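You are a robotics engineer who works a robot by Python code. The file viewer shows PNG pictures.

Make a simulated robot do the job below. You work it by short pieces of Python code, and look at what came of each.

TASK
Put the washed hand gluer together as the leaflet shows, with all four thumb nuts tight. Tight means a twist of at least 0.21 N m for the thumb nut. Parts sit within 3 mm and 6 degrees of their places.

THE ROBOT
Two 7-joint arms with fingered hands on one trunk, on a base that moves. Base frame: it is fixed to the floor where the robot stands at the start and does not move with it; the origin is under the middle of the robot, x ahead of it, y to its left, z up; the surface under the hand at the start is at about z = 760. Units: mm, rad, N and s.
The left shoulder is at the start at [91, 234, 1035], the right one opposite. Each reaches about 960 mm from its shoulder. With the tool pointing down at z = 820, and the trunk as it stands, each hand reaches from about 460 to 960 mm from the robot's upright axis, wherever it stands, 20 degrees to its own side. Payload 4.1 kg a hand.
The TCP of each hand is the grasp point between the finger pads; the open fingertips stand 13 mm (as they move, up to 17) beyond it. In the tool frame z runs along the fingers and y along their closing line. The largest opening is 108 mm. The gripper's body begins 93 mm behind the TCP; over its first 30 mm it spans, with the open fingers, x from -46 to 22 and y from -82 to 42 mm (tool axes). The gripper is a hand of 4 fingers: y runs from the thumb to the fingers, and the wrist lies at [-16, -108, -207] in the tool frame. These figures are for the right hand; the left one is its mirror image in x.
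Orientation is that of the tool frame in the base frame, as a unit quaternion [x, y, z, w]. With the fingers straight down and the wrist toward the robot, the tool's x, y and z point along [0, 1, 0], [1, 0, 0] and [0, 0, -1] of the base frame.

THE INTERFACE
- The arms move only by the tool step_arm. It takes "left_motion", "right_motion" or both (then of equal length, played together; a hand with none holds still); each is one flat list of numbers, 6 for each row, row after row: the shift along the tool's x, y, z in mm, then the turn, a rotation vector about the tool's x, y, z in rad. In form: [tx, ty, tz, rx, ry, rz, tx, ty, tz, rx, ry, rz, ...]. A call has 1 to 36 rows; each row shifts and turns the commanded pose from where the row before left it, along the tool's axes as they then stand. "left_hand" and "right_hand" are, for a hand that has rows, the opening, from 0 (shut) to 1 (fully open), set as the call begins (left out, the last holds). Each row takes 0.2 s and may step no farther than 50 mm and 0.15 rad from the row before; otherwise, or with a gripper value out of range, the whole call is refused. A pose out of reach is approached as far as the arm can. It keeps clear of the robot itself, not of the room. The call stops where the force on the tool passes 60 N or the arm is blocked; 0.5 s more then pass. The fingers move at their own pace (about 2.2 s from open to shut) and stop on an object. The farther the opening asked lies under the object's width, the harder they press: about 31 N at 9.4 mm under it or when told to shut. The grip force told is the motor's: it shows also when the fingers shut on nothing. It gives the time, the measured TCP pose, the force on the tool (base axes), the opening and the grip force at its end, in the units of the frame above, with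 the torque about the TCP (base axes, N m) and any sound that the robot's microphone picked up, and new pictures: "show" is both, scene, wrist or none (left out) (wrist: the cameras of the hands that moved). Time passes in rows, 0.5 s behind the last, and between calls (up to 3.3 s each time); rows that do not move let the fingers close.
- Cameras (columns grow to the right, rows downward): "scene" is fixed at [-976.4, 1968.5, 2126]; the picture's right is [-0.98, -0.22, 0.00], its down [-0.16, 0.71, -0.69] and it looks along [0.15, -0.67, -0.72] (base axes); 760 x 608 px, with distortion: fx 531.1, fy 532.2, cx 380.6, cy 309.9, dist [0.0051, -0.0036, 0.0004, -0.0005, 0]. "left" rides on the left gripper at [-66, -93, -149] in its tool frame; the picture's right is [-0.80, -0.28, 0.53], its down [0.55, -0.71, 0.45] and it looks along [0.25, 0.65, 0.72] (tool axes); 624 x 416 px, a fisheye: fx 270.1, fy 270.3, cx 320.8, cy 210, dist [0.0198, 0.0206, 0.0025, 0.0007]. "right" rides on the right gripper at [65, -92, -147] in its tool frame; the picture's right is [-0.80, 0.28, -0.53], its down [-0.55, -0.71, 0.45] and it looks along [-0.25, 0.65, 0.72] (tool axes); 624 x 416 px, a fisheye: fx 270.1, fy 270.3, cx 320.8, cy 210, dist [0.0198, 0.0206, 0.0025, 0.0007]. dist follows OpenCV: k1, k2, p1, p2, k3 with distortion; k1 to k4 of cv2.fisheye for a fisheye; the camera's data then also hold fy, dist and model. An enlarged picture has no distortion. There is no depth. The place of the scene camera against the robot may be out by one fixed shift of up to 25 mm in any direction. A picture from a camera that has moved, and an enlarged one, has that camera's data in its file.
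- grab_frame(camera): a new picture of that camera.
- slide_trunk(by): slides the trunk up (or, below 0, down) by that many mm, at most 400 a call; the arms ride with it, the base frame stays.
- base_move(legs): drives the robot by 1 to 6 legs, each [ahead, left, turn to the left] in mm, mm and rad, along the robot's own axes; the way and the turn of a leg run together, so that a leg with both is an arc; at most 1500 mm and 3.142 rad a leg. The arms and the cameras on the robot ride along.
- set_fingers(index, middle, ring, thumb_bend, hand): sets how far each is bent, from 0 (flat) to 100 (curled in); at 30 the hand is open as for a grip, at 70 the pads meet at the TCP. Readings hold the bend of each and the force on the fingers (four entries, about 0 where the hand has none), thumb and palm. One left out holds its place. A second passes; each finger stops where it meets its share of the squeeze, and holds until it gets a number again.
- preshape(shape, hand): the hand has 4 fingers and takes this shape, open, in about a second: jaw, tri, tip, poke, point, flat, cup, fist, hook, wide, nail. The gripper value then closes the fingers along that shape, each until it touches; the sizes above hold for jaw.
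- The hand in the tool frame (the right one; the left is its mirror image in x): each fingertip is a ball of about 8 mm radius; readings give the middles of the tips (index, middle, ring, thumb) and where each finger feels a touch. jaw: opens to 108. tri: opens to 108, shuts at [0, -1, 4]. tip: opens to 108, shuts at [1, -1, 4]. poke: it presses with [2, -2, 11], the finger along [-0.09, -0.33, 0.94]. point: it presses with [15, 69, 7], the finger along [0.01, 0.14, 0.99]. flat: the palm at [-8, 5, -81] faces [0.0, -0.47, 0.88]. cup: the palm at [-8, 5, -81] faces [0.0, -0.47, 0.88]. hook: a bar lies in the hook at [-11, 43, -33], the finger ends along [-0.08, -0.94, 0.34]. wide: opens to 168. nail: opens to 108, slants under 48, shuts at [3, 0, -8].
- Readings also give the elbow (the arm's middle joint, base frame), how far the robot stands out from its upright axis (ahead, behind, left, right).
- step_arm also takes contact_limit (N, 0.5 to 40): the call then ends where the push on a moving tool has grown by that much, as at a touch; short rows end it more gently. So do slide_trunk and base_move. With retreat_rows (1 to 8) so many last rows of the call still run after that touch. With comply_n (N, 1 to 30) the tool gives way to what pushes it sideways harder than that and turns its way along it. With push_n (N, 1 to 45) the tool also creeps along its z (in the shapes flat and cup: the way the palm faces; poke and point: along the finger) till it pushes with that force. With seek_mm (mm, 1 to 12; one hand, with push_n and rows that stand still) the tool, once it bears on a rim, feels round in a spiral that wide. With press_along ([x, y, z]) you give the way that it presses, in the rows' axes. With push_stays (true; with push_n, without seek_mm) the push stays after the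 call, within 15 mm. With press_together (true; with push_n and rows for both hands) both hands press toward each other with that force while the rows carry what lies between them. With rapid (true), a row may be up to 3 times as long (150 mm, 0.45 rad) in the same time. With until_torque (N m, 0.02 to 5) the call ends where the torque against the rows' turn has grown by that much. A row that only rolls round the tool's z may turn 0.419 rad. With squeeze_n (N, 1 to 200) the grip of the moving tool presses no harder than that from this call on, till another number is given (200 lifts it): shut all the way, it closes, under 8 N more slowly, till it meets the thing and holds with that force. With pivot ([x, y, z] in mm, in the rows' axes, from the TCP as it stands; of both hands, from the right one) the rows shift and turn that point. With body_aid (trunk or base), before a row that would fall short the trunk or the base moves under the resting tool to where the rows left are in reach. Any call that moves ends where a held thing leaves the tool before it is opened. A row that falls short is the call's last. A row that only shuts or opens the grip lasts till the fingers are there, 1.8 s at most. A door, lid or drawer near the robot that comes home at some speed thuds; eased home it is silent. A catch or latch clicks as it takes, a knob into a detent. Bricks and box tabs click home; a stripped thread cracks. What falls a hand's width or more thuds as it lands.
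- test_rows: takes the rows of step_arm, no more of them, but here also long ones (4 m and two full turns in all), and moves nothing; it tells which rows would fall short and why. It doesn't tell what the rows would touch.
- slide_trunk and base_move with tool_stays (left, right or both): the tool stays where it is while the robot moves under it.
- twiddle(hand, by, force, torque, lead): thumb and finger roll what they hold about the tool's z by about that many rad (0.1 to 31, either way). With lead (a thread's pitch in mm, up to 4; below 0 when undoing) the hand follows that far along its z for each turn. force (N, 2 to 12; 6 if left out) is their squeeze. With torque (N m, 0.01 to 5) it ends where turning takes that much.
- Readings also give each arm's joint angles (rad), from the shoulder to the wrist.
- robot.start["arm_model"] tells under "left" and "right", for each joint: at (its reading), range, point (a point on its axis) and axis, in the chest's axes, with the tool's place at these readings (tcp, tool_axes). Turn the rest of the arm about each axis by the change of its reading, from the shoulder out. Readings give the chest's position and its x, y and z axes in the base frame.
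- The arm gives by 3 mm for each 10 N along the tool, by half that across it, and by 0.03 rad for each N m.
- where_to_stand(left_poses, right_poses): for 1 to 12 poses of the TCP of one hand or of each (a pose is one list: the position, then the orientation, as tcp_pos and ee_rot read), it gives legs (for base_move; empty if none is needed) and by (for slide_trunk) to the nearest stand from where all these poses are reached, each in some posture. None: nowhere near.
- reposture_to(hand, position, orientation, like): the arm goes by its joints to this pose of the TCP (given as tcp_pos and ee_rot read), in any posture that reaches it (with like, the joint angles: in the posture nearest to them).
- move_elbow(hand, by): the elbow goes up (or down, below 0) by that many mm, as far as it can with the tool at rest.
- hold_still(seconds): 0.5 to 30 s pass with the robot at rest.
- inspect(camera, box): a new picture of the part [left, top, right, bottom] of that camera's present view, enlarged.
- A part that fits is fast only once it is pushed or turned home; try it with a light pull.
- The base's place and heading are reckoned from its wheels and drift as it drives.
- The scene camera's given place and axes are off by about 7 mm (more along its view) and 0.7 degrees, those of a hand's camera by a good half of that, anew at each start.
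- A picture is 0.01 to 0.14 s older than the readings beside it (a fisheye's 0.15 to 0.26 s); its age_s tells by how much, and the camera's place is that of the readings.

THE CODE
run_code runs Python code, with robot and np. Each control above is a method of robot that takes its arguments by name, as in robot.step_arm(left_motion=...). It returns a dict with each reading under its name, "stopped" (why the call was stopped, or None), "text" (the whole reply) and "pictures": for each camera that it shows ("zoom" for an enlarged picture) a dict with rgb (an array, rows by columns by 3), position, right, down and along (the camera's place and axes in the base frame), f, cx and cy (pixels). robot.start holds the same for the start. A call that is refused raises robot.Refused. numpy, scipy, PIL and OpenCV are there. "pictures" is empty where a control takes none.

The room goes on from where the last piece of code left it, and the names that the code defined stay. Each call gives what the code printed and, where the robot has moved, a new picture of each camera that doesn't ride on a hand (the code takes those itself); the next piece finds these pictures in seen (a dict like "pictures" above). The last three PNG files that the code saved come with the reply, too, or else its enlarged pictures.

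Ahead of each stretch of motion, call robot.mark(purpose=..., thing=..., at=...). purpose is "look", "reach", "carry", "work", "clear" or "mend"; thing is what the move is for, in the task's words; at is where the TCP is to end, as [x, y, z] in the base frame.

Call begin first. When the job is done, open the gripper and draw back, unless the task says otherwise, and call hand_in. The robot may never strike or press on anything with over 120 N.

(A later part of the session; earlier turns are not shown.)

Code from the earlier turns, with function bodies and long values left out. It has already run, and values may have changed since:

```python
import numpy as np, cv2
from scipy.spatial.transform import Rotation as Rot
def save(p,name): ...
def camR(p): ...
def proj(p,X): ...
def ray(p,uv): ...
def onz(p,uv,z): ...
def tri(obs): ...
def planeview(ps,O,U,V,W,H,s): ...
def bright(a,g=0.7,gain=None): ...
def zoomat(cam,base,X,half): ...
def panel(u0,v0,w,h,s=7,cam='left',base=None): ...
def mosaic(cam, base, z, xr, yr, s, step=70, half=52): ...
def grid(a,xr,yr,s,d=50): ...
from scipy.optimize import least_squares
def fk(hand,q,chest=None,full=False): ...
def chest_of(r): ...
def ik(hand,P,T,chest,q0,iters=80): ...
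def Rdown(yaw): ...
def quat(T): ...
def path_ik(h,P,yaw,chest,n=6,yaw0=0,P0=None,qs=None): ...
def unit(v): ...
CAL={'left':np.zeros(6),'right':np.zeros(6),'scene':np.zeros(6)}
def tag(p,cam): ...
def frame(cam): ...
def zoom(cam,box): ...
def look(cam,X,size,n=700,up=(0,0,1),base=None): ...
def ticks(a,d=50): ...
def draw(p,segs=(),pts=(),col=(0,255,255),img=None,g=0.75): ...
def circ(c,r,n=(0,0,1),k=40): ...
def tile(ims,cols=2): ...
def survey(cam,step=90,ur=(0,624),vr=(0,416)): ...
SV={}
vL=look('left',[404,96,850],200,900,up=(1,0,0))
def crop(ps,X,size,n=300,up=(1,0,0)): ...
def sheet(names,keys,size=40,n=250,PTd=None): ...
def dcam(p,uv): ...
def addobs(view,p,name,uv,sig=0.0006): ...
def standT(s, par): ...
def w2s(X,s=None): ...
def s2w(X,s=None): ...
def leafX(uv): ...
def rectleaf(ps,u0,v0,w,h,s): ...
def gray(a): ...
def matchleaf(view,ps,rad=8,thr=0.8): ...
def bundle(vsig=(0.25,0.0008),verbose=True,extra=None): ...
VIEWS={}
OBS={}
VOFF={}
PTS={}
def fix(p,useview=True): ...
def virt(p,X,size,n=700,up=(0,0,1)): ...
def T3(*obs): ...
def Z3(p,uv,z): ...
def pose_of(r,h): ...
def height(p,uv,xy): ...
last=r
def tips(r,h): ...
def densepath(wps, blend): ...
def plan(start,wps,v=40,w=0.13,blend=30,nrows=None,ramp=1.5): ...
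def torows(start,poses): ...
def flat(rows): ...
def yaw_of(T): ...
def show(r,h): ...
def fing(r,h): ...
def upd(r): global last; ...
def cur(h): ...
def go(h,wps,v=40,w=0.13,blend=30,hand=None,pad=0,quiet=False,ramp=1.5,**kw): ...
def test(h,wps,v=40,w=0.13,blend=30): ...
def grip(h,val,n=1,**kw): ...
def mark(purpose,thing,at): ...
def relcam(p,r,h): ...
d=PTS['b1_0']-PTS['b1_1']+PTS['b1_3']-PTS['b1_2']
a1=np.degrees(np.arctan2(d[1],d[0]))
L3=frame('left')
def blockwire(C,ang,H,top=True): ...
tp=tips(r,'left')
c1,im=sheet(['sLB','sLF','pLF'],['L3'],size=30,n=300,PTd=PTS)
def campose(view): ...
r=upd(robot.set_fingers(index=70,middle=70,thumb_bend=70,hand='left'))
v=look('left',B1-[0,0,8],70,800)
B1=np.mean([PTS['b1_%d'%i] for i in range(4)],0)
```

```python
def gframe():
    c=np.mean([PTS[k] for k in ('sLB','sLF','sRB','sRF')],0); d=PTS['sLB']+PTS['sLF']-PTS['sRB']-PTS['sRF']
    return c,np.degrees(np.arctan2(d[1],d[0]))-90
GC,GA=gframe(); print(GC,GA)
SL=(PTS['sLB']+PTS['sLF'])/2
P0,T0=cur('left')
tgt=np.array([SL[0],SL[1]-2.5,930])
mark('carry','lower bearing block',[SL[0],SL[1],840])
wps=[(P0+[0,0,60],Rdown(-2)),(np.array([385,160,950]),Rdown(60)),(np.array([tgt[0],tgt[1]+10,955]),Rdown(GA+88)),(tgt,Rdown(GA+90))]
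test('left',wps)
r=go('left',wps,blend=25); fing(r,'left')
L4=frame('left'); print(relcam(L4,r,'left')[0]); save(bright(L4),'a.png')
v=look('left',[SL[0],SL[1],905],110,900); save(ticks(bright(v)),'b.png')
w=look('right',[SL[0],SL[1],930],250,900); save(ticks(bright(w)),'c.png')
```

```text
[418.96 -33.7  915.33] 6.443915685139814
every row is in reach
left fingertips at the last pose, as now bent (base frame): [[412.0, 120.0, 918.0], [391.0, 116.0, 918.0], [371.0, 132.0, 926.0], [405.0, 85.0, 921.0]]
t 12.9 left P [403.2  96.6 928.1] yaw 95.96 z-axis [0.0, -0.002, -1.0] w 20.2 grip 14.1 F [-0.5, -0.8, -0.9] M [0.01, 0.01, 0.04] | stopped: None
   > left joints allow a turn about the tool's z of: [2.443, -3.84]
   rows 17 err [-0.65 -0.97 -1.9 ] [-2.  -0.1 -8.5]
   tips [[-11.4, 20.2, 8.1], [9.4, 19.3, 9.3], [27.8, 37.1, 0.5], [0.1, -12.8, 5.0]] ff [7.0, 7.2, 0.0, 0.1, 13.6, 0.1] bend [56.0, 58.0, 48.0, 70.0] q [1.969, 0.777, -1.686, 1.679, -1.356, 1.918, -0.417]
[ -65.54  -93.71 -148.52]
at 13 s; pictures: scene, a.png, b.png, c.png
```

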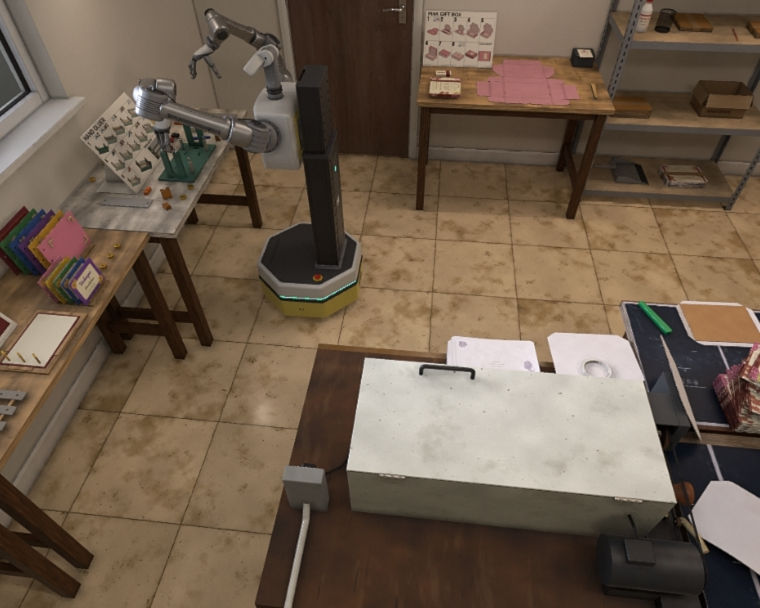

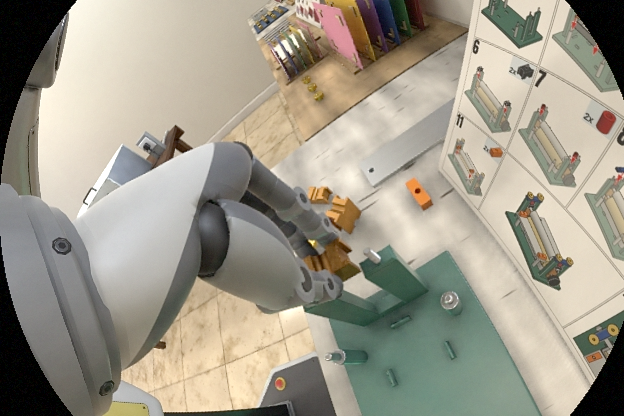

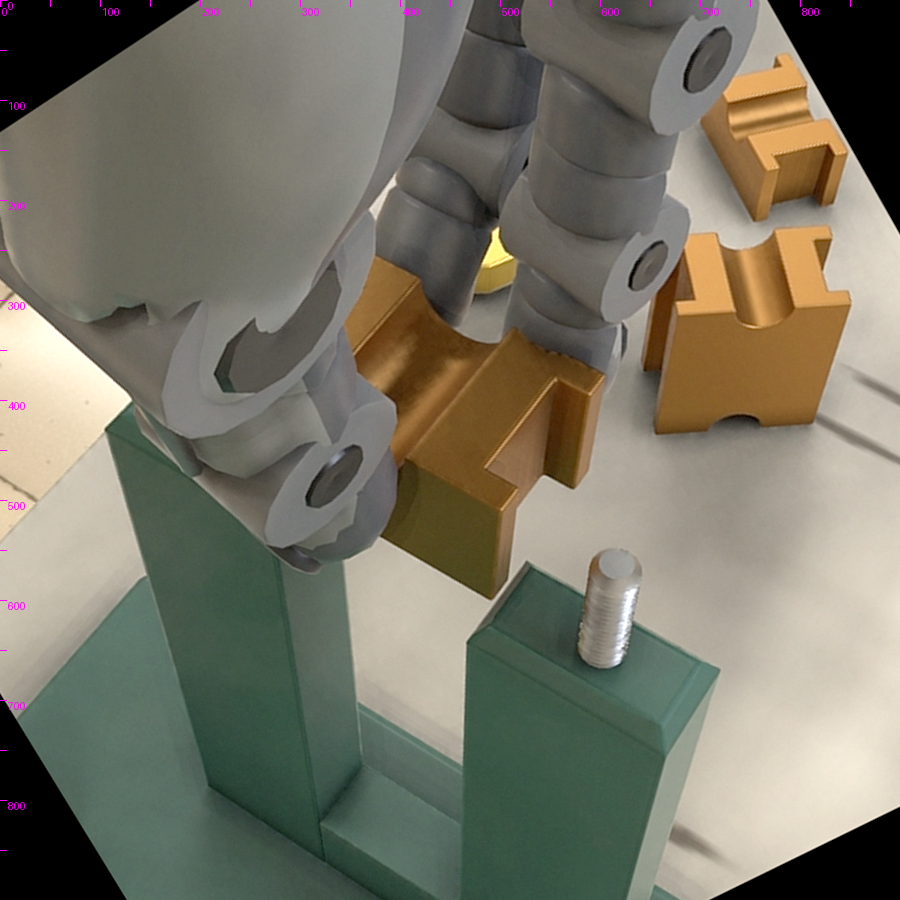

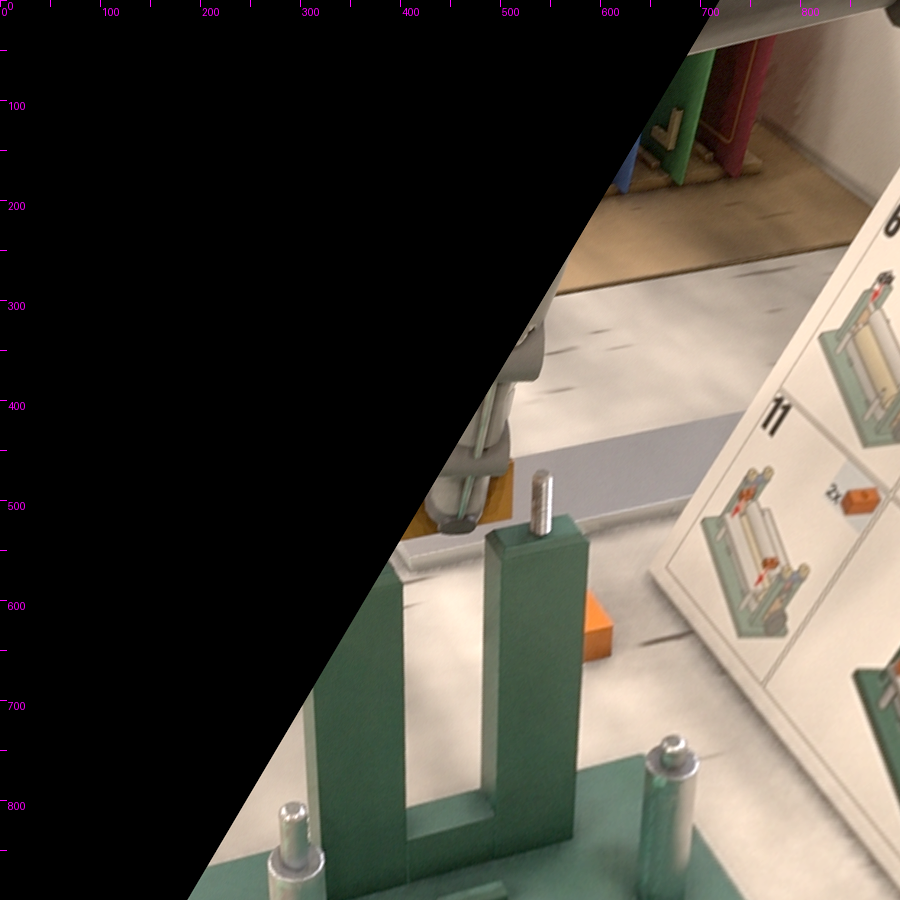

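```python
SV['L4']=survey('left',ur=(310,624),vr=(20,416),step=80)
print(matchleaf('L4',SV['L4'],rad=8))
c1,im=sheet(['sLB','pLB','pLF','b1_1'],['L4'],size=30,n=300,PTd=PTS); save(im,'a.png')
P4,T4=cur('left')
vb=look('left',P4+T4@[-5,3,14],55,1000); save(ticks(bright(vb)),'b.png')
```

```text
10
at 13 s; pictures: a.png, b.png
```

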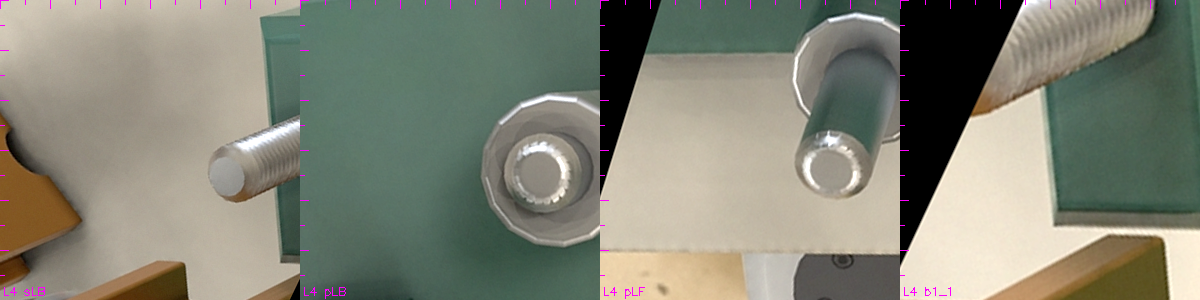

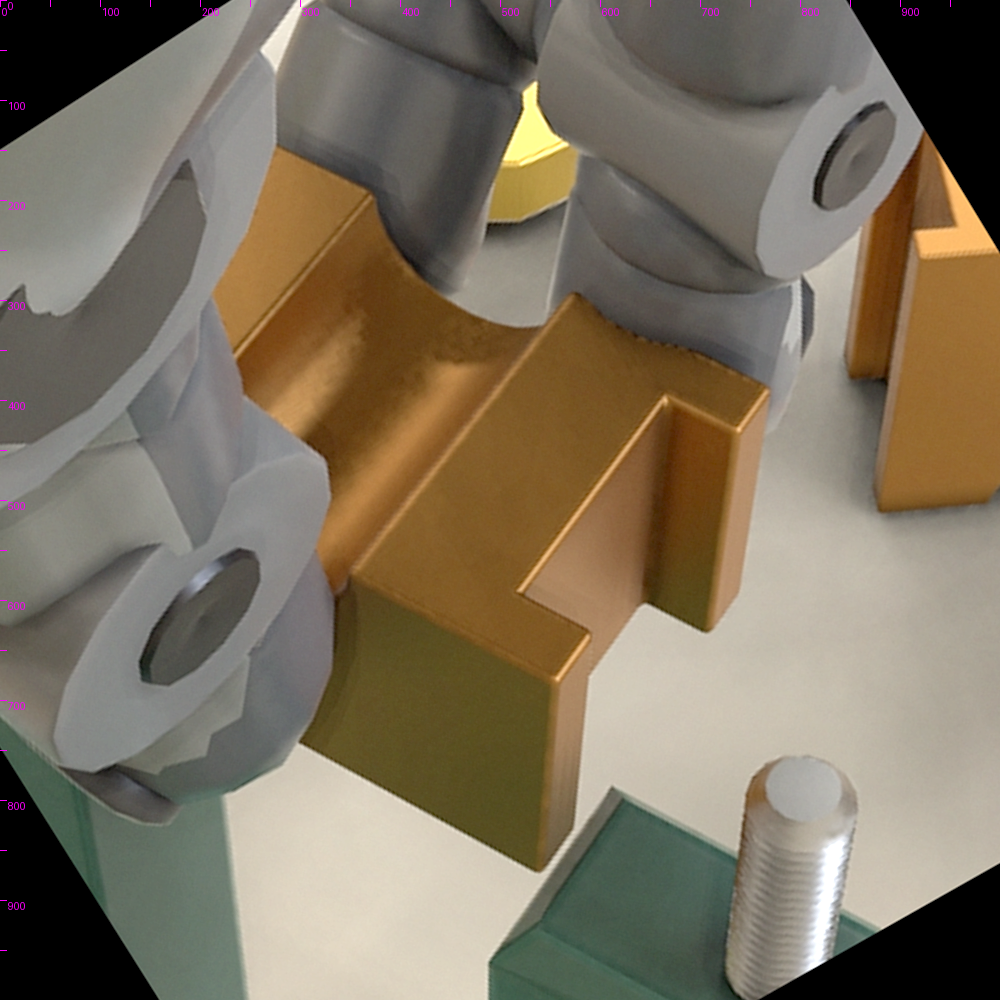

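```python
for k in [k for k in OBS if k[0]=='L4']: del OBS[k]
for nm,uv in {'sLB':(226,178),'pLB':(240,173),'pLF':(231,171)}.items(): addobs('L4',c1[('L4',nm)],nm,uv,0.0005)
bundle(vsig=(0.5,0.0015),verbose=False)
print(matchleaf('L4',SV['L4'],rad=5))
bundle(vsig=(0.5,0.0015))
GC,GA=gframe(); print(GC,GA)
```

```text
22
cal L [ 3.46 -1.71  7.26 -0.51  2.16 -3.12] sd [1.26 1.1  1.58 1.89 1.75 2.38]
cal R [ 2.63 -0.52 -6.76  6.52  1.37  4.06] sd [1.74 1.57 1.87 2.16 1.98 2.48]
stand 0 [-1.76 -1.27  0.62]
  L0 63 med 0.04 max 0.27 [ 0.45  0.76  0.51 -1.39  1.35  1.76]
  L1 66 med 0.05 max 0.32 [ 0.42  0.52 -0.91  0.08  0.02 -0.18]
  R0 66 med 0.03 max 1.04 [ 0.05  0.04  0.52 -0.58 -0.48  0.01]
  R1 68 med 0.05 max 0.43 [ 0.02 -0.05 -0.7   1.17  0.6   0.35]
  L2 36 med 0.03 max 0.27 [-0.16  0.16  0.4   0.6   0.64  1.  ]
  L3 18 med 0.03 max 1.04 [-0.21 -0.86  0.73  0.56  0.94 -0.64]
  L4 25 med 0.04 max 0.09 [-0.4  -0.62 -0.53  0.1  -2.76 -2.23]
  sLB [435.35  98.95 915.23] [0.43 0.42 2.23] res [0.2 0.1 0.3 0.  0. ]
  sLF [376.36  92.37 915.33] [0.49 0.46 2.23] res [0.2 0.1 0. ]
  sRB [ 464.81 -167.98  915.54] [1.08 1.02 2.26] res [0.  0.3 0.2]
  sRF [ 405.81 -174.48  917.32] [1.12 1.16 2.66] res [0. 0.]
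  pLB [468.35  63.44 837.43] [0.52 0.52 2.34] res [0.1 1.  0.3 0.3 0.1]
  pLF [351.8   50.6  849.26] [0.56 0.55 2.29] res [0.2 0.1 0.4 0.2 0.1]
  pRB [ 489.6  -126.42  836.63] [0.98 0.95 2.32] res [0.3 0.3 0.2 0.4 0.3]
  pRF [ 372.98 -138.53  849.27] [1.   0.96 2.33] res [0.1 0.  0.1]
  b1_0 [392.53 189.26 775.53] [0.53 0.52 2.41] res [0.  0.1 0.2 0.2]
  b1_1 [387.8  152.14 775.88] [0.51 0.49 2.4 ] res [0.1 0.1 0.1 0. ]
  b1_2 [365.64 154.84 775.78] [0.52 0.51 2.41] res [0.1 0.  0.1 0.1]
  b1_3 [370.2  192.05 775.57] [0.54 0.56 2.53] res [0. 0.]
[420.58 -37.78 915.86] 6.298088256439428
at 13 s; pictures: none, as the robot has not moved
```

```python
def pnp(obs,P0,R0_,prior=(5,0.1),dof=None,quiet=False):
    # obs: (picture, model point, uv)
    fx=[(fix(p),np.array(m,float),np.array(uv,float)) for p,m,uv in obs]
    pr=np.r_[np.ones(3)*prior[0],np.ones(3)*prior[1]]
    def res(x):
        R=Rot.from_rotvec(x[3:]).as_matrix()@R0_; Pp=P0+x[:3]
        return np.r_[np.concatenate([(proj(p,Pp+R@m)[0]-uv)*np.linalg.norm(Pp-p['position'])/p['f']/0.12 for p,m,uv in fx]),x/pr]
    s=least_squares(res,np.zeros(6),loss='soft_l1'); x=s.x
    sd=np.sqrt(np.diag(np.linalg.inv(s.jac.T@s.jac))); R=Rot.from_rotvec(x[3:]).as_matrix()@R0_
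    if not quiet: print('pnp P',np.round(P0+x[:3],2),'sd',np.round(sd[:3],2),'yaw %.2f'%np.degrees(np.arctan2(R[1,0],R[0,0])),'up',np.round(R[:,2],3).tolist(),'sd deg',np.round(np.degrees(sd[3:]),2),'res',np.round(np.linalg.norm(s.fun[:-6].reshape(-1,2),axis=1)*0.12,2))
    return P0+x[:3],R
def Rz(deg): return Rot.from_euler('z',deg,degrees=True).as_matrix()
ob=[((18.6,11.1,0),(770,389)),((18.6,7.6,0),(739,432)),((14.3,7.6,0),(667,398)),((14.3,-7.6,0),(519,592)),((18.6,-7.6,0),(591,634)),((18.6,-11.1,0),(557,683)),((18.6,-11.1,-18.5),(541,873)),((18.6,7.6,-18.5),(709,633)),((14.3,7.6,-18.5),(645,602)),((6.55,11.1,0),(574,292)),((-6.55,11.1,0),(372,193)),((6.55,-11.1,0),(353,570))]
Pb,Rb=pnp([(vb,m,uv) for m,uv in ob],P4+[0,3,-4],Rz(GA))
def toG(X): return (np.array(X,float)-np.r_[GC[:2],0])@Rz(GA)
def frG(x): return np.array(x,float)@Rz(GA).T+np.r_[GC[:2],0]
print('block in G',toG(Pb),'bottom',toG(Pb+Rb@[0,0,-18.5]))
for k in ('sLB','sLF','sRB','sRF','pLB','pLF','pRB','pRF'): print(k,toG(PTS[k]))
# post corners: L4 picture v with L0 picture vL
for a,b in [((467,641),(504,389)),((528,561),(428,398)),((720,670),(416,242)),((664,756),(493,236))]:
    X,e=T3((v,a),(vL,b)); print(toG(X),e)
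for a,b in [((322,823),(436,485)),((362,765),(385,491))]:
    X,e=T3((v,a),(vL,b)); print('sill',toG(X),e)
```

```text
pnp P [405.29 100.04 924.82] sd [0.21 0.3  0.52] yaw 6.55 up [0.007, 0.041, 0.999] sd deg [0.32 0.29 0.21] res [0.06 0.   0.07 0.11 0.12 0.13 0.08 0.03 0.13 0.12 0.06 0.2 ]
block in G [ -0.08 138.67 924.82] bottom [ -0.3  137.92 906.33]
sLB [ 29.68 134.29 915.23]
sLF [-29.68 134.22 915.33]
sRB [  29.68 -134.26  915.54]
sRF [ -29.68 -134.25  917.32]
pLB [ 58.58  95.37 837.43]
pLF [-58.67  95.4  849.26]
pRB [ 58.88 -95.67 836.63]
pRF [-58.36 -94.91 849.27]
[ 15.07 127.46 892.2 ] 0.1085863508095515
[ 15.1  141.51 891.66] 0.043163794883413105
[ 42.92 140.75 892.84] 0.14566658382625264
[ 42.7 126.9 893.5] 0.036996010895963286
sill [-14.63 127.61 792.03] 0.18887877098067754
sill [-14.94 141.   791.16] 0.17951760210408257
at 13 s; pictures: none, as the robot has not moved
```

```python
def handfor(h,Pb,Rb,Pd,Rd):
    P,T=cur(h); D=Rd@Rb.T
    return np.array(Pd)+D@(P-Pb), D@T
def heldpose(h,rel):
    P,T=cur(h); return P+T@rel[0], T@rel[1]
def postwire(sy):
    out=[]
    for sx in (1,-1):
        c=[(15,127.25),(15,141.15),(42.8,141.15),(42.8,127.25),(15,127.25)]
        out.append(np.array([frG([sx*x,sy*y,892.5]) for x,y in c]))
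        out+= [np.array([frG([sx*x,sy*y,892.5]),frG([sx*x,sy*y,772])]) for x,y in c[:4]]
        out.append(circ(frG([sx*29.68,sy*134.25,915.3]),2))
    return out
def blockw(P,R,H):
    return [np.array(P)+(s-0)@R.T for s in blockwire([0,0,0],0,H)]
r=go('left',[handfor('left',Pb,Rb,frG([0,134.25,897+18.5]),Rz(GA))],v=10); fing(r,'left')
vb2=look('left',frG([8,134,904]),60,1000)
save(ticks(draw(vb2,blockw(frG([0,134.25,915.5]),Rz(GA),18.5)+postwire(1))),'a.png')
```

```text
t 14.0 left P [403.6  93.9 916.3] yaw 96.20 z-axis [0.006, 0.032, -0.999] w 20.2 grip 14.1 F [0.1, 0.0, 0.1] M [-0.02, 0.0, 0.01] | stopped: None
   > left joints allow a turn about the tool's z of: [2.443, -3.84]
   rows 3 err [-0.12  1.8  -2.32] [-6.9  0.9  8.8]
   tips [[-11.4, 20.2, 8.1], [9.4, 19.3, 9.3], [27.8, 37.1, 0.5], [0.1, -12.8, 5.0]] ff [6.9, 7.1, 0.0, 0.0, 13.6, 0.1] bend [56.0, 58.0, 48.0, 70.0] q [2.032, 0.731, -1.803, 1.679, -1.319, 1.847, -0.403]
at 14 s; pictures: scene, a.png
```

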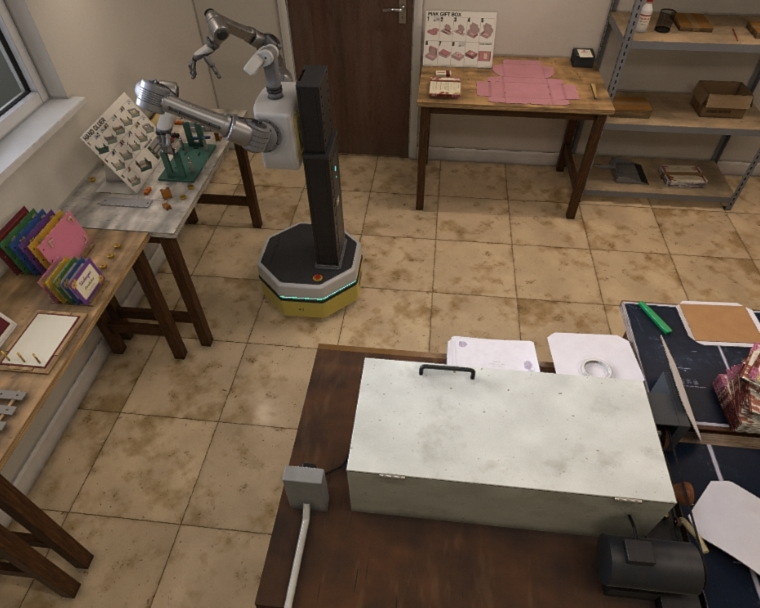

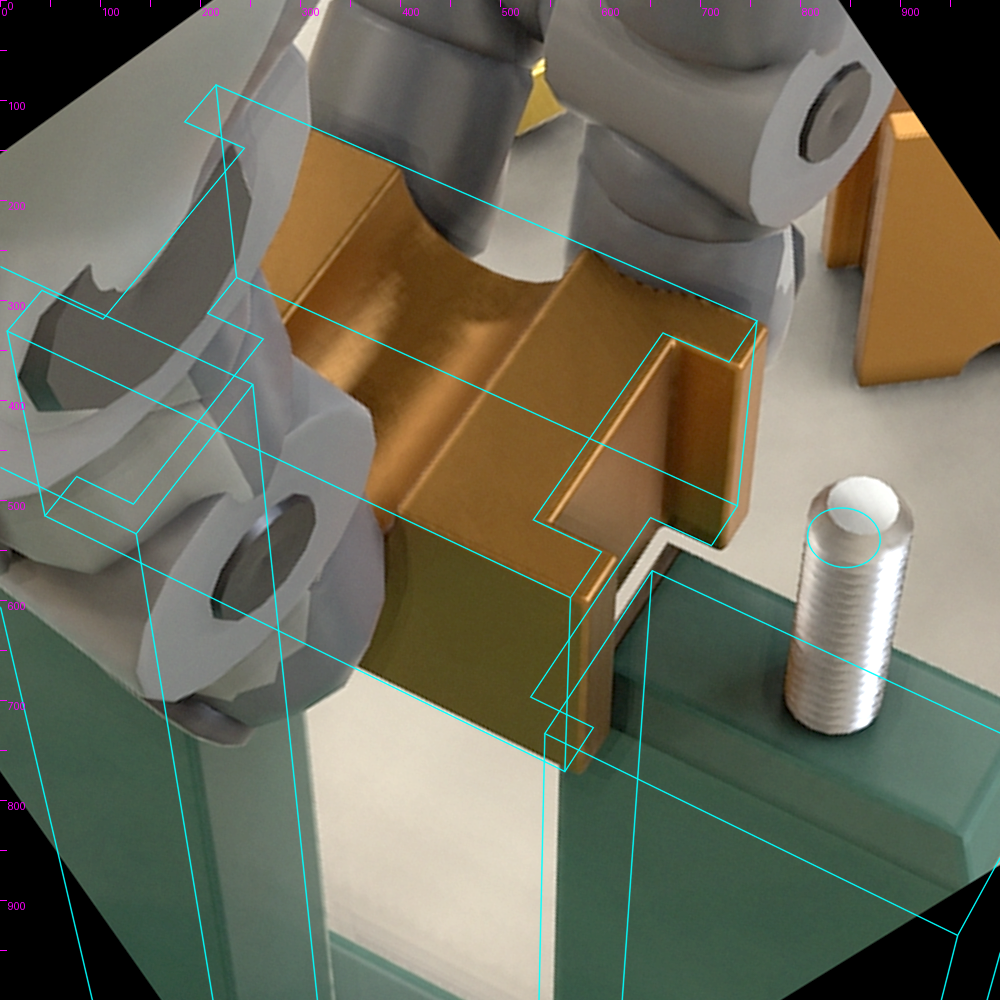

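```python
lib7=r'''
def seg(A,B,step=1.2,trim=0.6):
    A=np.array(A,float);B=np.array(B,float);L=np.linalg.norm(B-A); n=max(2,int(L/step)); t=np.linspace(trim/L,1-trim/L,n)[:,None]
    return np.hstack([A+(B-A)*t,np.tile((B-A)/L,(n,1))])
def poly(pts,closed=True,**k):
    pts=list(pts); return np.vstack([seg(pts[i],pts[(i+1)%len(pts)],**k) for i in range(len(pts)-(0 if closed else 1))])
def ring(c,r,n=(0,0,1),k=None):
    k=k or max(12,int(2*np.pi*r/1.0)); C=circ(c,r,n,k)[:-1]; T=np.cross(unit(n),C-np.array(c,float)); return np.hstack([C,T/r])
def box(x,y,z): return ('b',np.array([min(x),min(y),min(z)],float),np.array([max(x),max(y),max(z)],float))
def cyl(A,B,r): return ('c',np.array(A,float),np.array(B,float),r)
def hidden(X,eye,occ,eps=0.35):
    D=eye-X; hid=np.zeros(len(X),bool)
    for o in occ:
        if o[0]=='b':
            with np.errstate(divide='ignore',invalid='ignore'):
                t1=(o[1]+eps-X)/D; t2=(o[2]-eps-X)/D
            tn=np.nanmax(np.minimum(t1,t2),1); tf=np.nanmin(np.maximum(t1,t2),1)
            hid|=(tf>np.maximum(tn,0))&(tn<1)
        else:
            A,B,r=o[1:]; L=np.linalg.norm(B-A); a=(B-A)/L; w=X-A; wa=w@a; da=D@a; wp=w-np.outer(wa,a); dp=D-np.outer(da,a)
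            qa=(dp**2).sum(1)+1e-12; qb=(wp*dp).sum(1); qc=(wp**2).sum(1)-(r-eps)**2; disc=qb*qb-qa*qc; ok=disc>0; sq=np.sqrt(np.maximum(disc,0))
            with np.errstate(divide='ignore',invalid='ignore'):
                t1=(eps-wa)/da; t2=(L-eps-wa)/da
            tn=np.maximum((-qb-sq)/qa,np.minimum(t1,t2)); tf=np.minimum((-qb+sq)/qa,np.maximum(t1,t2))
            hid|=ok&(tf>np.maximum(tn,0))&(tn<1)
    return hid
def modelpts(M,eye):
    E=[M['e']] if len(M.get('e',[])) else []
    for _,A,B,r in M.get('sil',[]):
        a=unit(B-A); w=eye-A; w-=a*(w@a); d=np.linalg.norm(w); w/=d; s=np.cross(a,w)
        if d<=r*1.2: continue
        for sg in (1,-1):
            o=r*(w*r/d+sg*s*np.sqrt(1-(r/d)**2)); E.append(seg(A+o,B+o,step=M.get('step',1.2)))
    E=np.vstack(E); return E[~hidden(E[:,:3],eye,M['occ'])]
def handocc(h,r=None):
    r=last if r is None else r; P,T=pose_of(r,h); sx=1 if h=='right' else -1; tp=np.array(r[h+'_fingertips']); out=[]
    W=lambda x: P+T@np.array(x,float)
    for i in range(3):
        if r[h+'_bend'][i]<75: out.append(cyl(W(tp[i]+[0,0,6]),W([tp[i][0],max(45,tp[i][1]+5),-35]),9))
    out.append(cyl(W(tp[3]+[0,0,6]),W([sx*-2,min(-45,tp[3][1]-5),-40]),11))
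    out.append(cyl(W([sx*-5,-42,-42]),W([sx*-5,-42,-110]),24))
    return out
def edgefit(pics,M,P0,R0_,prior=(3,0.05),search=3.0,occw=(),quiet=False,name='',minw=4.0):
    if isinstance(pics,dict): pics=[pics]
    pics=[fix(p) for p in pics]; P0=np.array(P0,float)
    pr=np.r_[np.ones(3)*prior[0],np.ones(3)*prior[1]]
    G=[]
    for p in pics:
        im=cv2.GaussianBlur(bright(p,g=0.6).astype(np.float32),(0,0),1.6)
        G.append((cv2.Sobel(im,cv2.CV_32F,1,0)/8,cv2.Sobel(im,cv2.CV_32F,0,1)/8,cv2.erode((np.asarray(p['rgb']).max(2)>0).astype(np.uint8),np.ones((13,13),np.uint8))))
    pose=lambda x:(P0+x[:3],Rot.from_rotvec(x[3:]).as_matrix()@R0_)
    def samples(x):
        P,R=pose(x); out=[]
        for p in pics:
            E=modelpts(M,R.T@(p['position']-P)); X=P+E[:,:3]@R.T
            if len(occw): k=~hidden(X,p['position'],occw,0); E=E[k]; X=X[k]
            q=proj(p,X); t=proj(p,X+E[:,3:]@R.T*0.5)-q; H,W=p['rgb'].shape[:2]
            sc=p['f']/np.maximum((X-p['position'])@p['along'],1)
            k=(q[:,0]>5)&(q[:,1]>5)&(q[:,0]<W-6)&(q[:,1]<H-6)&(np.linalg.norm(t,axis=1)>0.1*sc)&((X-p['position'])@p['along']>20)
            t=t[k]/np.linalg.norm(t[k],axis=1)[:,None]
            out.append((E[k,:3],q[k],np.stack([-t[:,1],t[:,0]],1),sc[k]))
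        return out
    def resp(g,q,nr):
        sh=q.shape[:-1]; mx=q[...,0].astype(np.float32).reshape(len(q),-1); my=q[...,1].astype(np.float32).reshape(len(q),-1)
        gx=cv2.remap(g[0],mx,my,cv2.INTER_LINEAR); gy=cv2.remap(g[1],mx,my,cv2.INTER_LINEAR); ok=cv2.remap(g[2],mx,my,cv2.INTER_NEAREST)
        a=np.linalg.norm(gx*nr[:,0,None,None]+gy*nr[:,1,None,None],axis=2); b=np.linalg.norm(-gx*nr[:,1,None,None]+gy*nr[:,0,None,None],axis=2)
        return (np.maximum(a-1.5*b,0)*ok).reshape(sh)
    x=np.zeros(6)
    if search>0:
        S=samples(x); p=pics[0]; d=unit(P0+R0_@S[0][0].mean(0)-p['position']); ex=unit(np.cross(d,p['down'])); ey=np.cross(d,ex)
        g=np.arange(-search,search+0.01,0.2); cand=np.array([a*ex+b*ey for a in g for b in g]); score=np.zeros(len(cand))
        for p,gg,(m,q,nr,sc) in zip(pics,G,S):
            if len(m)==0: continue
            X=P0+m@R0_.T; J=np.stack([proj(p,X+e)-q for e in np.eye(3)],2)
            score+=np.sqrt(np.minimum(resp(gg,q[:,None,:]+np.einsum('nij,cj->nci',J,cand),nr),12)).sum(0)
        score=cv2.GaussianBlur(score.reshape(len(g),len(g)),(0,0),1.0).ravel()
        x[:3]=cand[score.argmax()]
    for rad in (1.2,0.8,0.6,0.5,0.4):
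        S=samples(x); obs=[]
        for p,gg,(m,q,nr,sc) in zip(pics,G,S):
            if len(m)==0: continue
            t=np.linspace(-1,1,41)[None,:]*np.maximum(rad*sc,3)[:,None]
            A=resp(gg,q[:,None,:]+t[:,:,None]*nr[:,None,:],nr)
            pk=np.zeros_like(A,bool); pk[:,1:-1]=(A[:,1:-1]>=A[:,:-2])&(A[:,1:-1]>A[:,2:])
            Aw=A*pk*np.exp(-np.linspace(-1,1,41)**2)[None,:]; j=Aw.argmax(1); i=np.arange(len(j)); a=A[i,j]*pk[i,j]; k=a>1.0
            obs.append((p,m[k],(q+t[i,j][:,None]*nr)[k],nr[k],sc[k],np.sqrt(np.minimum(a[k]/minw,1))))
        def res(x):
            P,R=pose(x)
            return np.concatenate([((proj(p,P+m@R.T)-q)*nr).sum(1)/sc*w for p,m,q,nr,sc,w in obs])
        for it in range(4):
            r0=res(x); J=np.stack([(res(x+np.eye(6)[j]*1e-5)-r0)/1e-5 for j in range(6)],1)
            w=1/(1+(r0/(rad*0.3))**2)/0.35**2
            H=J.T@(J*w[:,None])+np.diag(1/pr**2); x=x-np.linalg.solve(H,J.T@(w*r0)+x/pr**2)
    P,R=pose(x); sd=np.sqrt(np.diag(np.linalg.inv(H))); ntot=sum(len(s[0]) for s in S)
    if not quiet: print(name,'shift',np.round(x[:3],2),'sd',np.round(sd[:3],2),'turn deg',np.round(np.degrees(x[3:]),2),'sd',np.round(np.degrees(sd[3:]),2),'inl %d/%d'%((np.abs(r0)<0.2).sum(),ntot))
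    return P,R
def overlay(p,items,img=None,occw=()):
    a=np.ascontiguousarray(bright(p,g=0.7) if img is None else img); p=fix(p)
    cols=[(0,255,255),(255,0,255),(255,255,0),(255,60,60)]
    for (M,P,R),c in zip(items,cols*3):
        E=modelpts(M,R.T@(p['position']-P)); X=P+E[:,:3]@R.T; X=X[(X-p['position'])@p['along']>20]
        if len(occw): X=X[~hidden(X,p['position'],occw,0)]
        for u,v in proj(p,X):
            if 0<=u<a.shape[1] and 0<=v<a.shape[0]: cv2.circle(a,(int(u*16),int(v*16)),20,c,-1,cv2.LINE_AA,4)
    return a
def prism(o,z0,z1,step=1.2):
    return np.vstack([poly([(x,y,z0) for x,y in o],step=step),poly([(x,y,z1) for x,y in o],step=step)]+[seg((x,y,z0),(x,y,z1),step=step) for x,y in o])
def rect(x0,x1,y0,y1): return [(x0,y0),(x1,y0),(x1,y1),(x0,y1)]
def blockM(H,top=True,bottom=False,pin=False):
    o=[(18.6,11.1),(18.6,7.6),(14.3,7.6),(14.3,-7.6),(18.6,-7.6),(18.6,-11.1),(-18.6,-11.1),(-18.6,-7.6),(-14.3,-7.6),(-14.3,7.6),(-18.6,7.6),(-18.6,11.1)]
    E=prism(o,-H,0,step=0.8); ex=[]
    for on,z,sg in ((top,0,-1),(bottom,-H,1)):
        if not on: continue
        E=E[~((np.abs(E[:,0])<6.55)&(np.abs(E[:,2]-z)<0.01))]
        for y in (11.1,-11.1):
            C=ring((0,y,z),6.55,(0,1,0),50); ex.append(C[(C[:,2]-z)*sg>0.2])
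        for x in (6.55,-6.55): ex.append(seg((x,-11.1,z),(x,11.1,z),step=0.8))
    zt=-6.55 if top else 0; zb=-H+6.55 if bottom else -H
    occ=[box((6.55,14.3),(-11.1,11.1),(-H,0)),box((-6.55,-14.3),(-11.1,11.1),(-H,0)),box((-14.3,14.3),(-11.1,11.1),(zb,zt))]
    for sx in (1,-1):
        for sy in (1,-1): occ.append(box((sx*6.55,sx*18.6),(sy*7.6,sy*11.1),(-H,0)))
    return dict(e=np.vstack([E]+ex),occ=occ)
def frameM():
    E=[];occ=[];sil=[]
    for sx in (1,-1):
        for sy in (1,-1):
            o=rect(sx*15,sx*42.8,sy*127.25,sy*141.15)
            E+=[poly([(x,y,892.5) for x,y in o])]+[seg((x,y,ZB+2),(x,y,892.5),step=2) for x,y in o]
            occ.append(box((sx*15,sx*42.8),(sy*127.25,sy*141.15),(ZB,892.5)))
            occ.append(box((sx*17,sx*40.8),(sy*129.25,sy*139.15),(892,895.3)))
            c=(sx*29.68,sy*134.25); s=cyl(c+(896,),c+(913.5,),2.9); occ.append(s); sil.append(s); E.append(ring(c+(915.3,),1.95,k=20))
            c=(sx*58.6,sy*95.4); zt=837.2 if sx>0 else 849.2
            s=cyl(c+(ZB+2,),c+(ZS-0.5,),PR); occ.append(s); sil.append(s); s=cyl(c+(ZS,),c+(zt-1.5,),3.7); occ.append(s); sil.append(s)
            E.append(ring(c+(zt,),2.2,k=20))
    for sy in (1,-1):
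        occ.append(box((-15,15),(sy*127.25,sy*141.15),(ZB,791.6)))
        for y in (127.25,141.15): E.append(seg((-15,sy*y,791.6),(15,sy*y,791.6)))
    return dict(e=np.vstack(E),occ=occ,sil=sil)
def toW(occ,P,R):
    out=[]
    for o in occ:
        if o[0]=='c': out.append(cyl(P+R@o[1],P+R@o[2],o[3]))
        else:
            d=o[2]-o[1]; i=int(np.argmax(d)); c=(o[1]+o[2])/2; a=np.eye(3)[i]*d[i]/2
            out.append(cyl(P+R@(c-a),P+R@(c+a),np.sort(d)[1]/2))
    return out
def locate(pics,h,occw=(),M=None,prior=(1.5,0.003),search=3.5,**k):
    # where the frame seems to be in these pictures: pose of the G axes
    M=FM if M is None else M; c=cur(h)[0]; cG=toG(c)
    M2=dict(M); M2['e']=M['e']-np.r_[cG,0,0,0]; sh=lambda o: (o[0],o[1]-cG,o[2]-cG)+o[3:]
    M2['occ']=[sh(o) for o in M['occ']]; M2['sil']=[sh(o) for o in M.get('sil',[])]
    P,R=edgefit(pics,M2,c,Rz(GA),prior=prior,search=search,occw=list(occw)+handocc(h),name='frame',**k)
    return P-R@cG,R
def inG(P,R,F): return F[1].T@(P-F[0]),F[1].T@R
def prG(n,P,R,F,H=0):
    p,r=inG(P,R,F); print(n,'in G',np.round(p,2),'foot',np.round(p-r[:,2]*H,2),'rotvec deg',np.round(Rot.from_matrix(r).as_rotvec(degrees=True),2))
'''
open('lib7.py','w').write(lib7); exec(lib7)
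ZB=771.0; ZS=829.0; PR=7.7
FM=frameM(); SB=blockM(18.5); TB=blockM(43,True,True)
vw=look('left',frG([15,125,860]),130,1000)
F=locate([vb2,vw],'left')
Pb,Rb=edgefit(vb2,SB,frG([0,134.25,915.5]),Rz(GA),occw=handocc('left'),name='block')
prG('block',Pb,Rb,F,18.5)
save(overlay(vb2,[(FM,)+F,(SB,Pb,Rb)]),'a.png'); save(overlay(vw,[(FM,)+F,(SB,Pb,Rb)],occw=handocc('left')),'b.png')
```

```text
frame shift [-0.17  1.87  0.7 ] sd [0.07 0.13 0.23] turn deg [ 0.25 -0.03 -0.  ] sd [0.05 0.04 0.07] inl 565/787
block shift [ 0.54  0.41 -0.58] sd [0.17 0.25 0.41] turn deg [ 0.28 -0.6   0.39] sd [0.38 0.26 0.2 ] inl 254/345
block in G [  0.54 132.7  914.21] foot [  0.73 132.69 895.72] rotvec deg [-0.03 -0.57  0.39]
at 14 s; pictures: a.png, b.png
```

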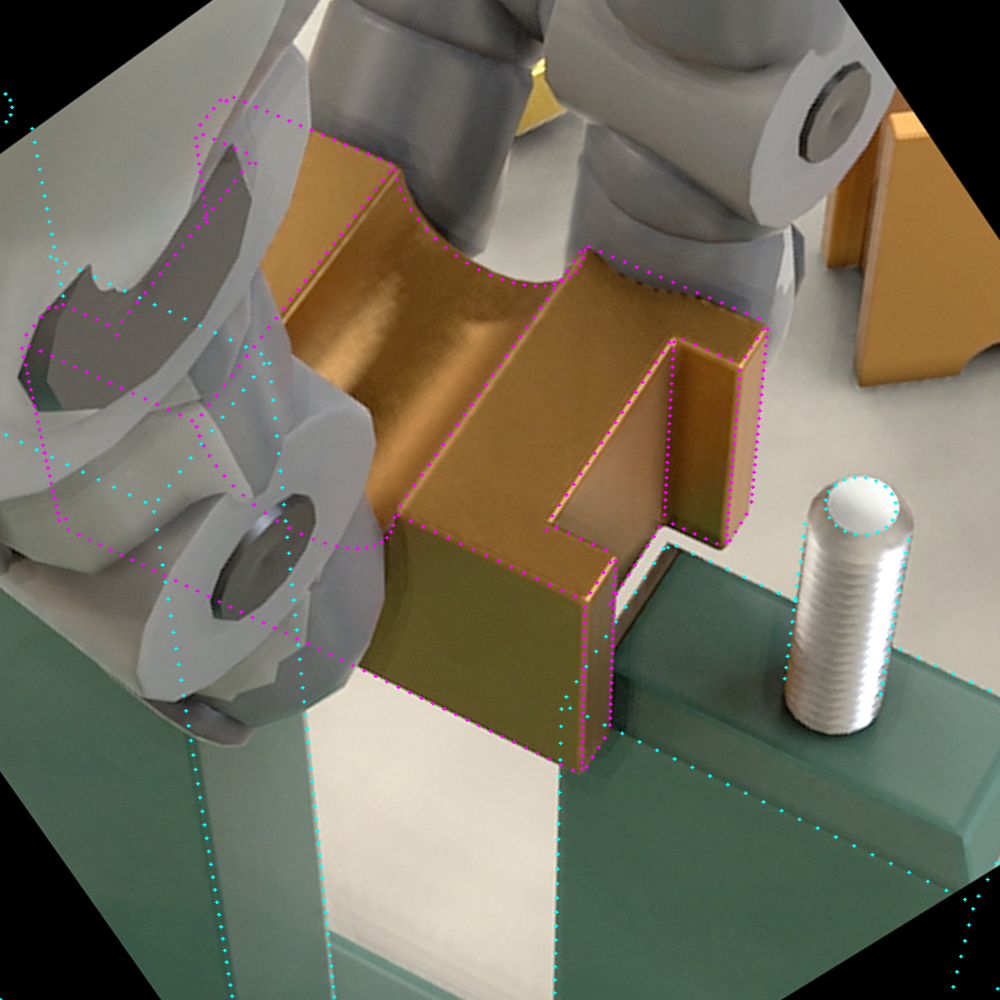

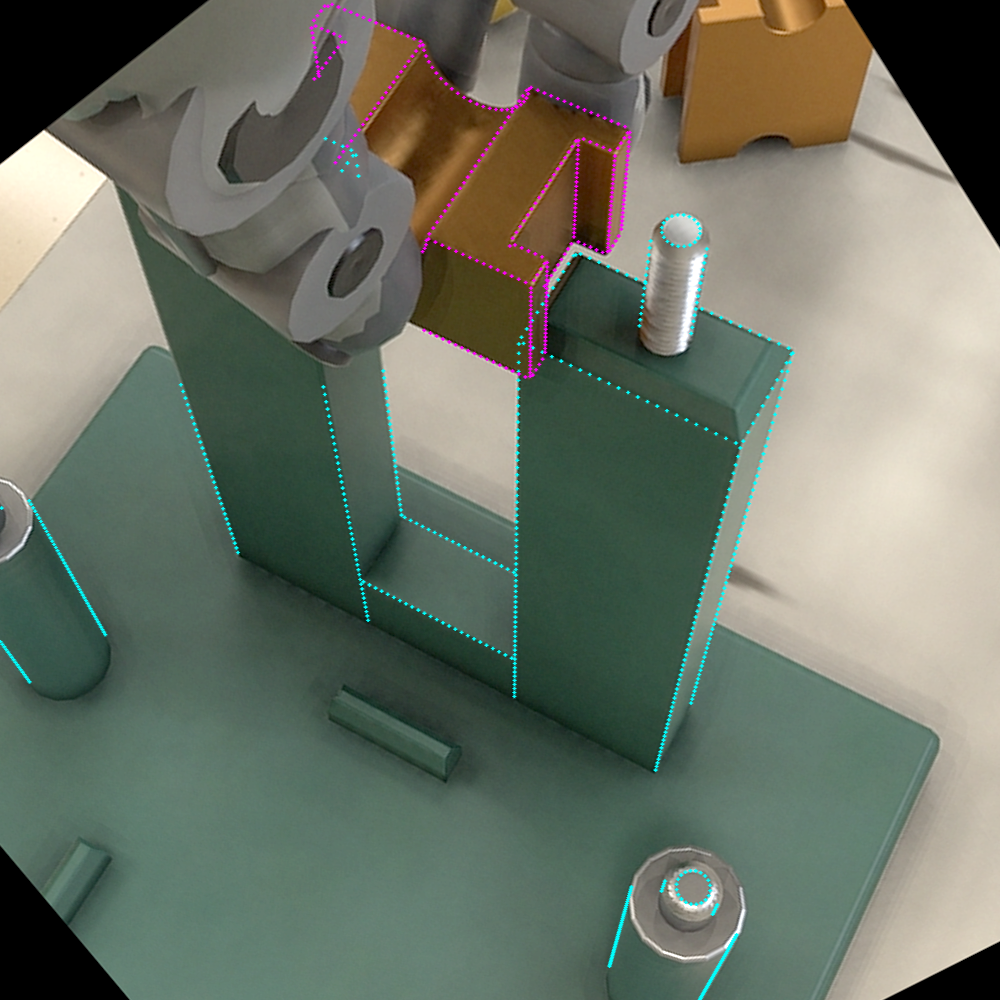

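```python
def shiftG(h,d,F=None):
    P,T=cur(h); return P+Rz(GA)@np.array(d,float),T
r=go('left',[shiftG('left',[-0.7,1.5,-0.7]),shiftG('left',[-0.7,1.5,-76])],v=5,blend=0.5,contact_limit=7); fing(r,'left')
vw=look('left',cur('left')[0]+[5,0,15],150,1000); save(ticks(bright(vw)),'a.png')
w=look('right',frG([0,134,880]),200,900); save(ticks(bright(w)),'b.png')
s=zoom('scene',[140,110,220,190]); save(bright(s),'c.png')
```

```text
t 17.7 left P [403.6  94.2 841.5] yaw 96.20 z-axis [0.006, 0.032, -0.999] w 20.3 grip 14.6 F [0.3, -3.0, -0.2] M [-0.11, -0.02, 0.02] | stopped: None
   > left joints allow a turn about the tool's z of: [2.269, -3.665]
   rows 17 err [ 0.86 -1.11  1.2 ] [0. 0. 0.]
   tips [[-11.0, 19.1, 8.9], [9.9, 18.8, 9.3], [27.8, 37.1, 0.5], [0.2, -14.4, 4.9]] ff [6.4, 6.6, 0.1, 0.0, 16.5, 0.0] bend [56.0, 58.0, 48.0, 70.0] q [2.007, 0.649, -1.965, 1.698, -1.323, 1.653, -0.342]
at 18 s; pictures: scene, a.png, b.png, c.png
```

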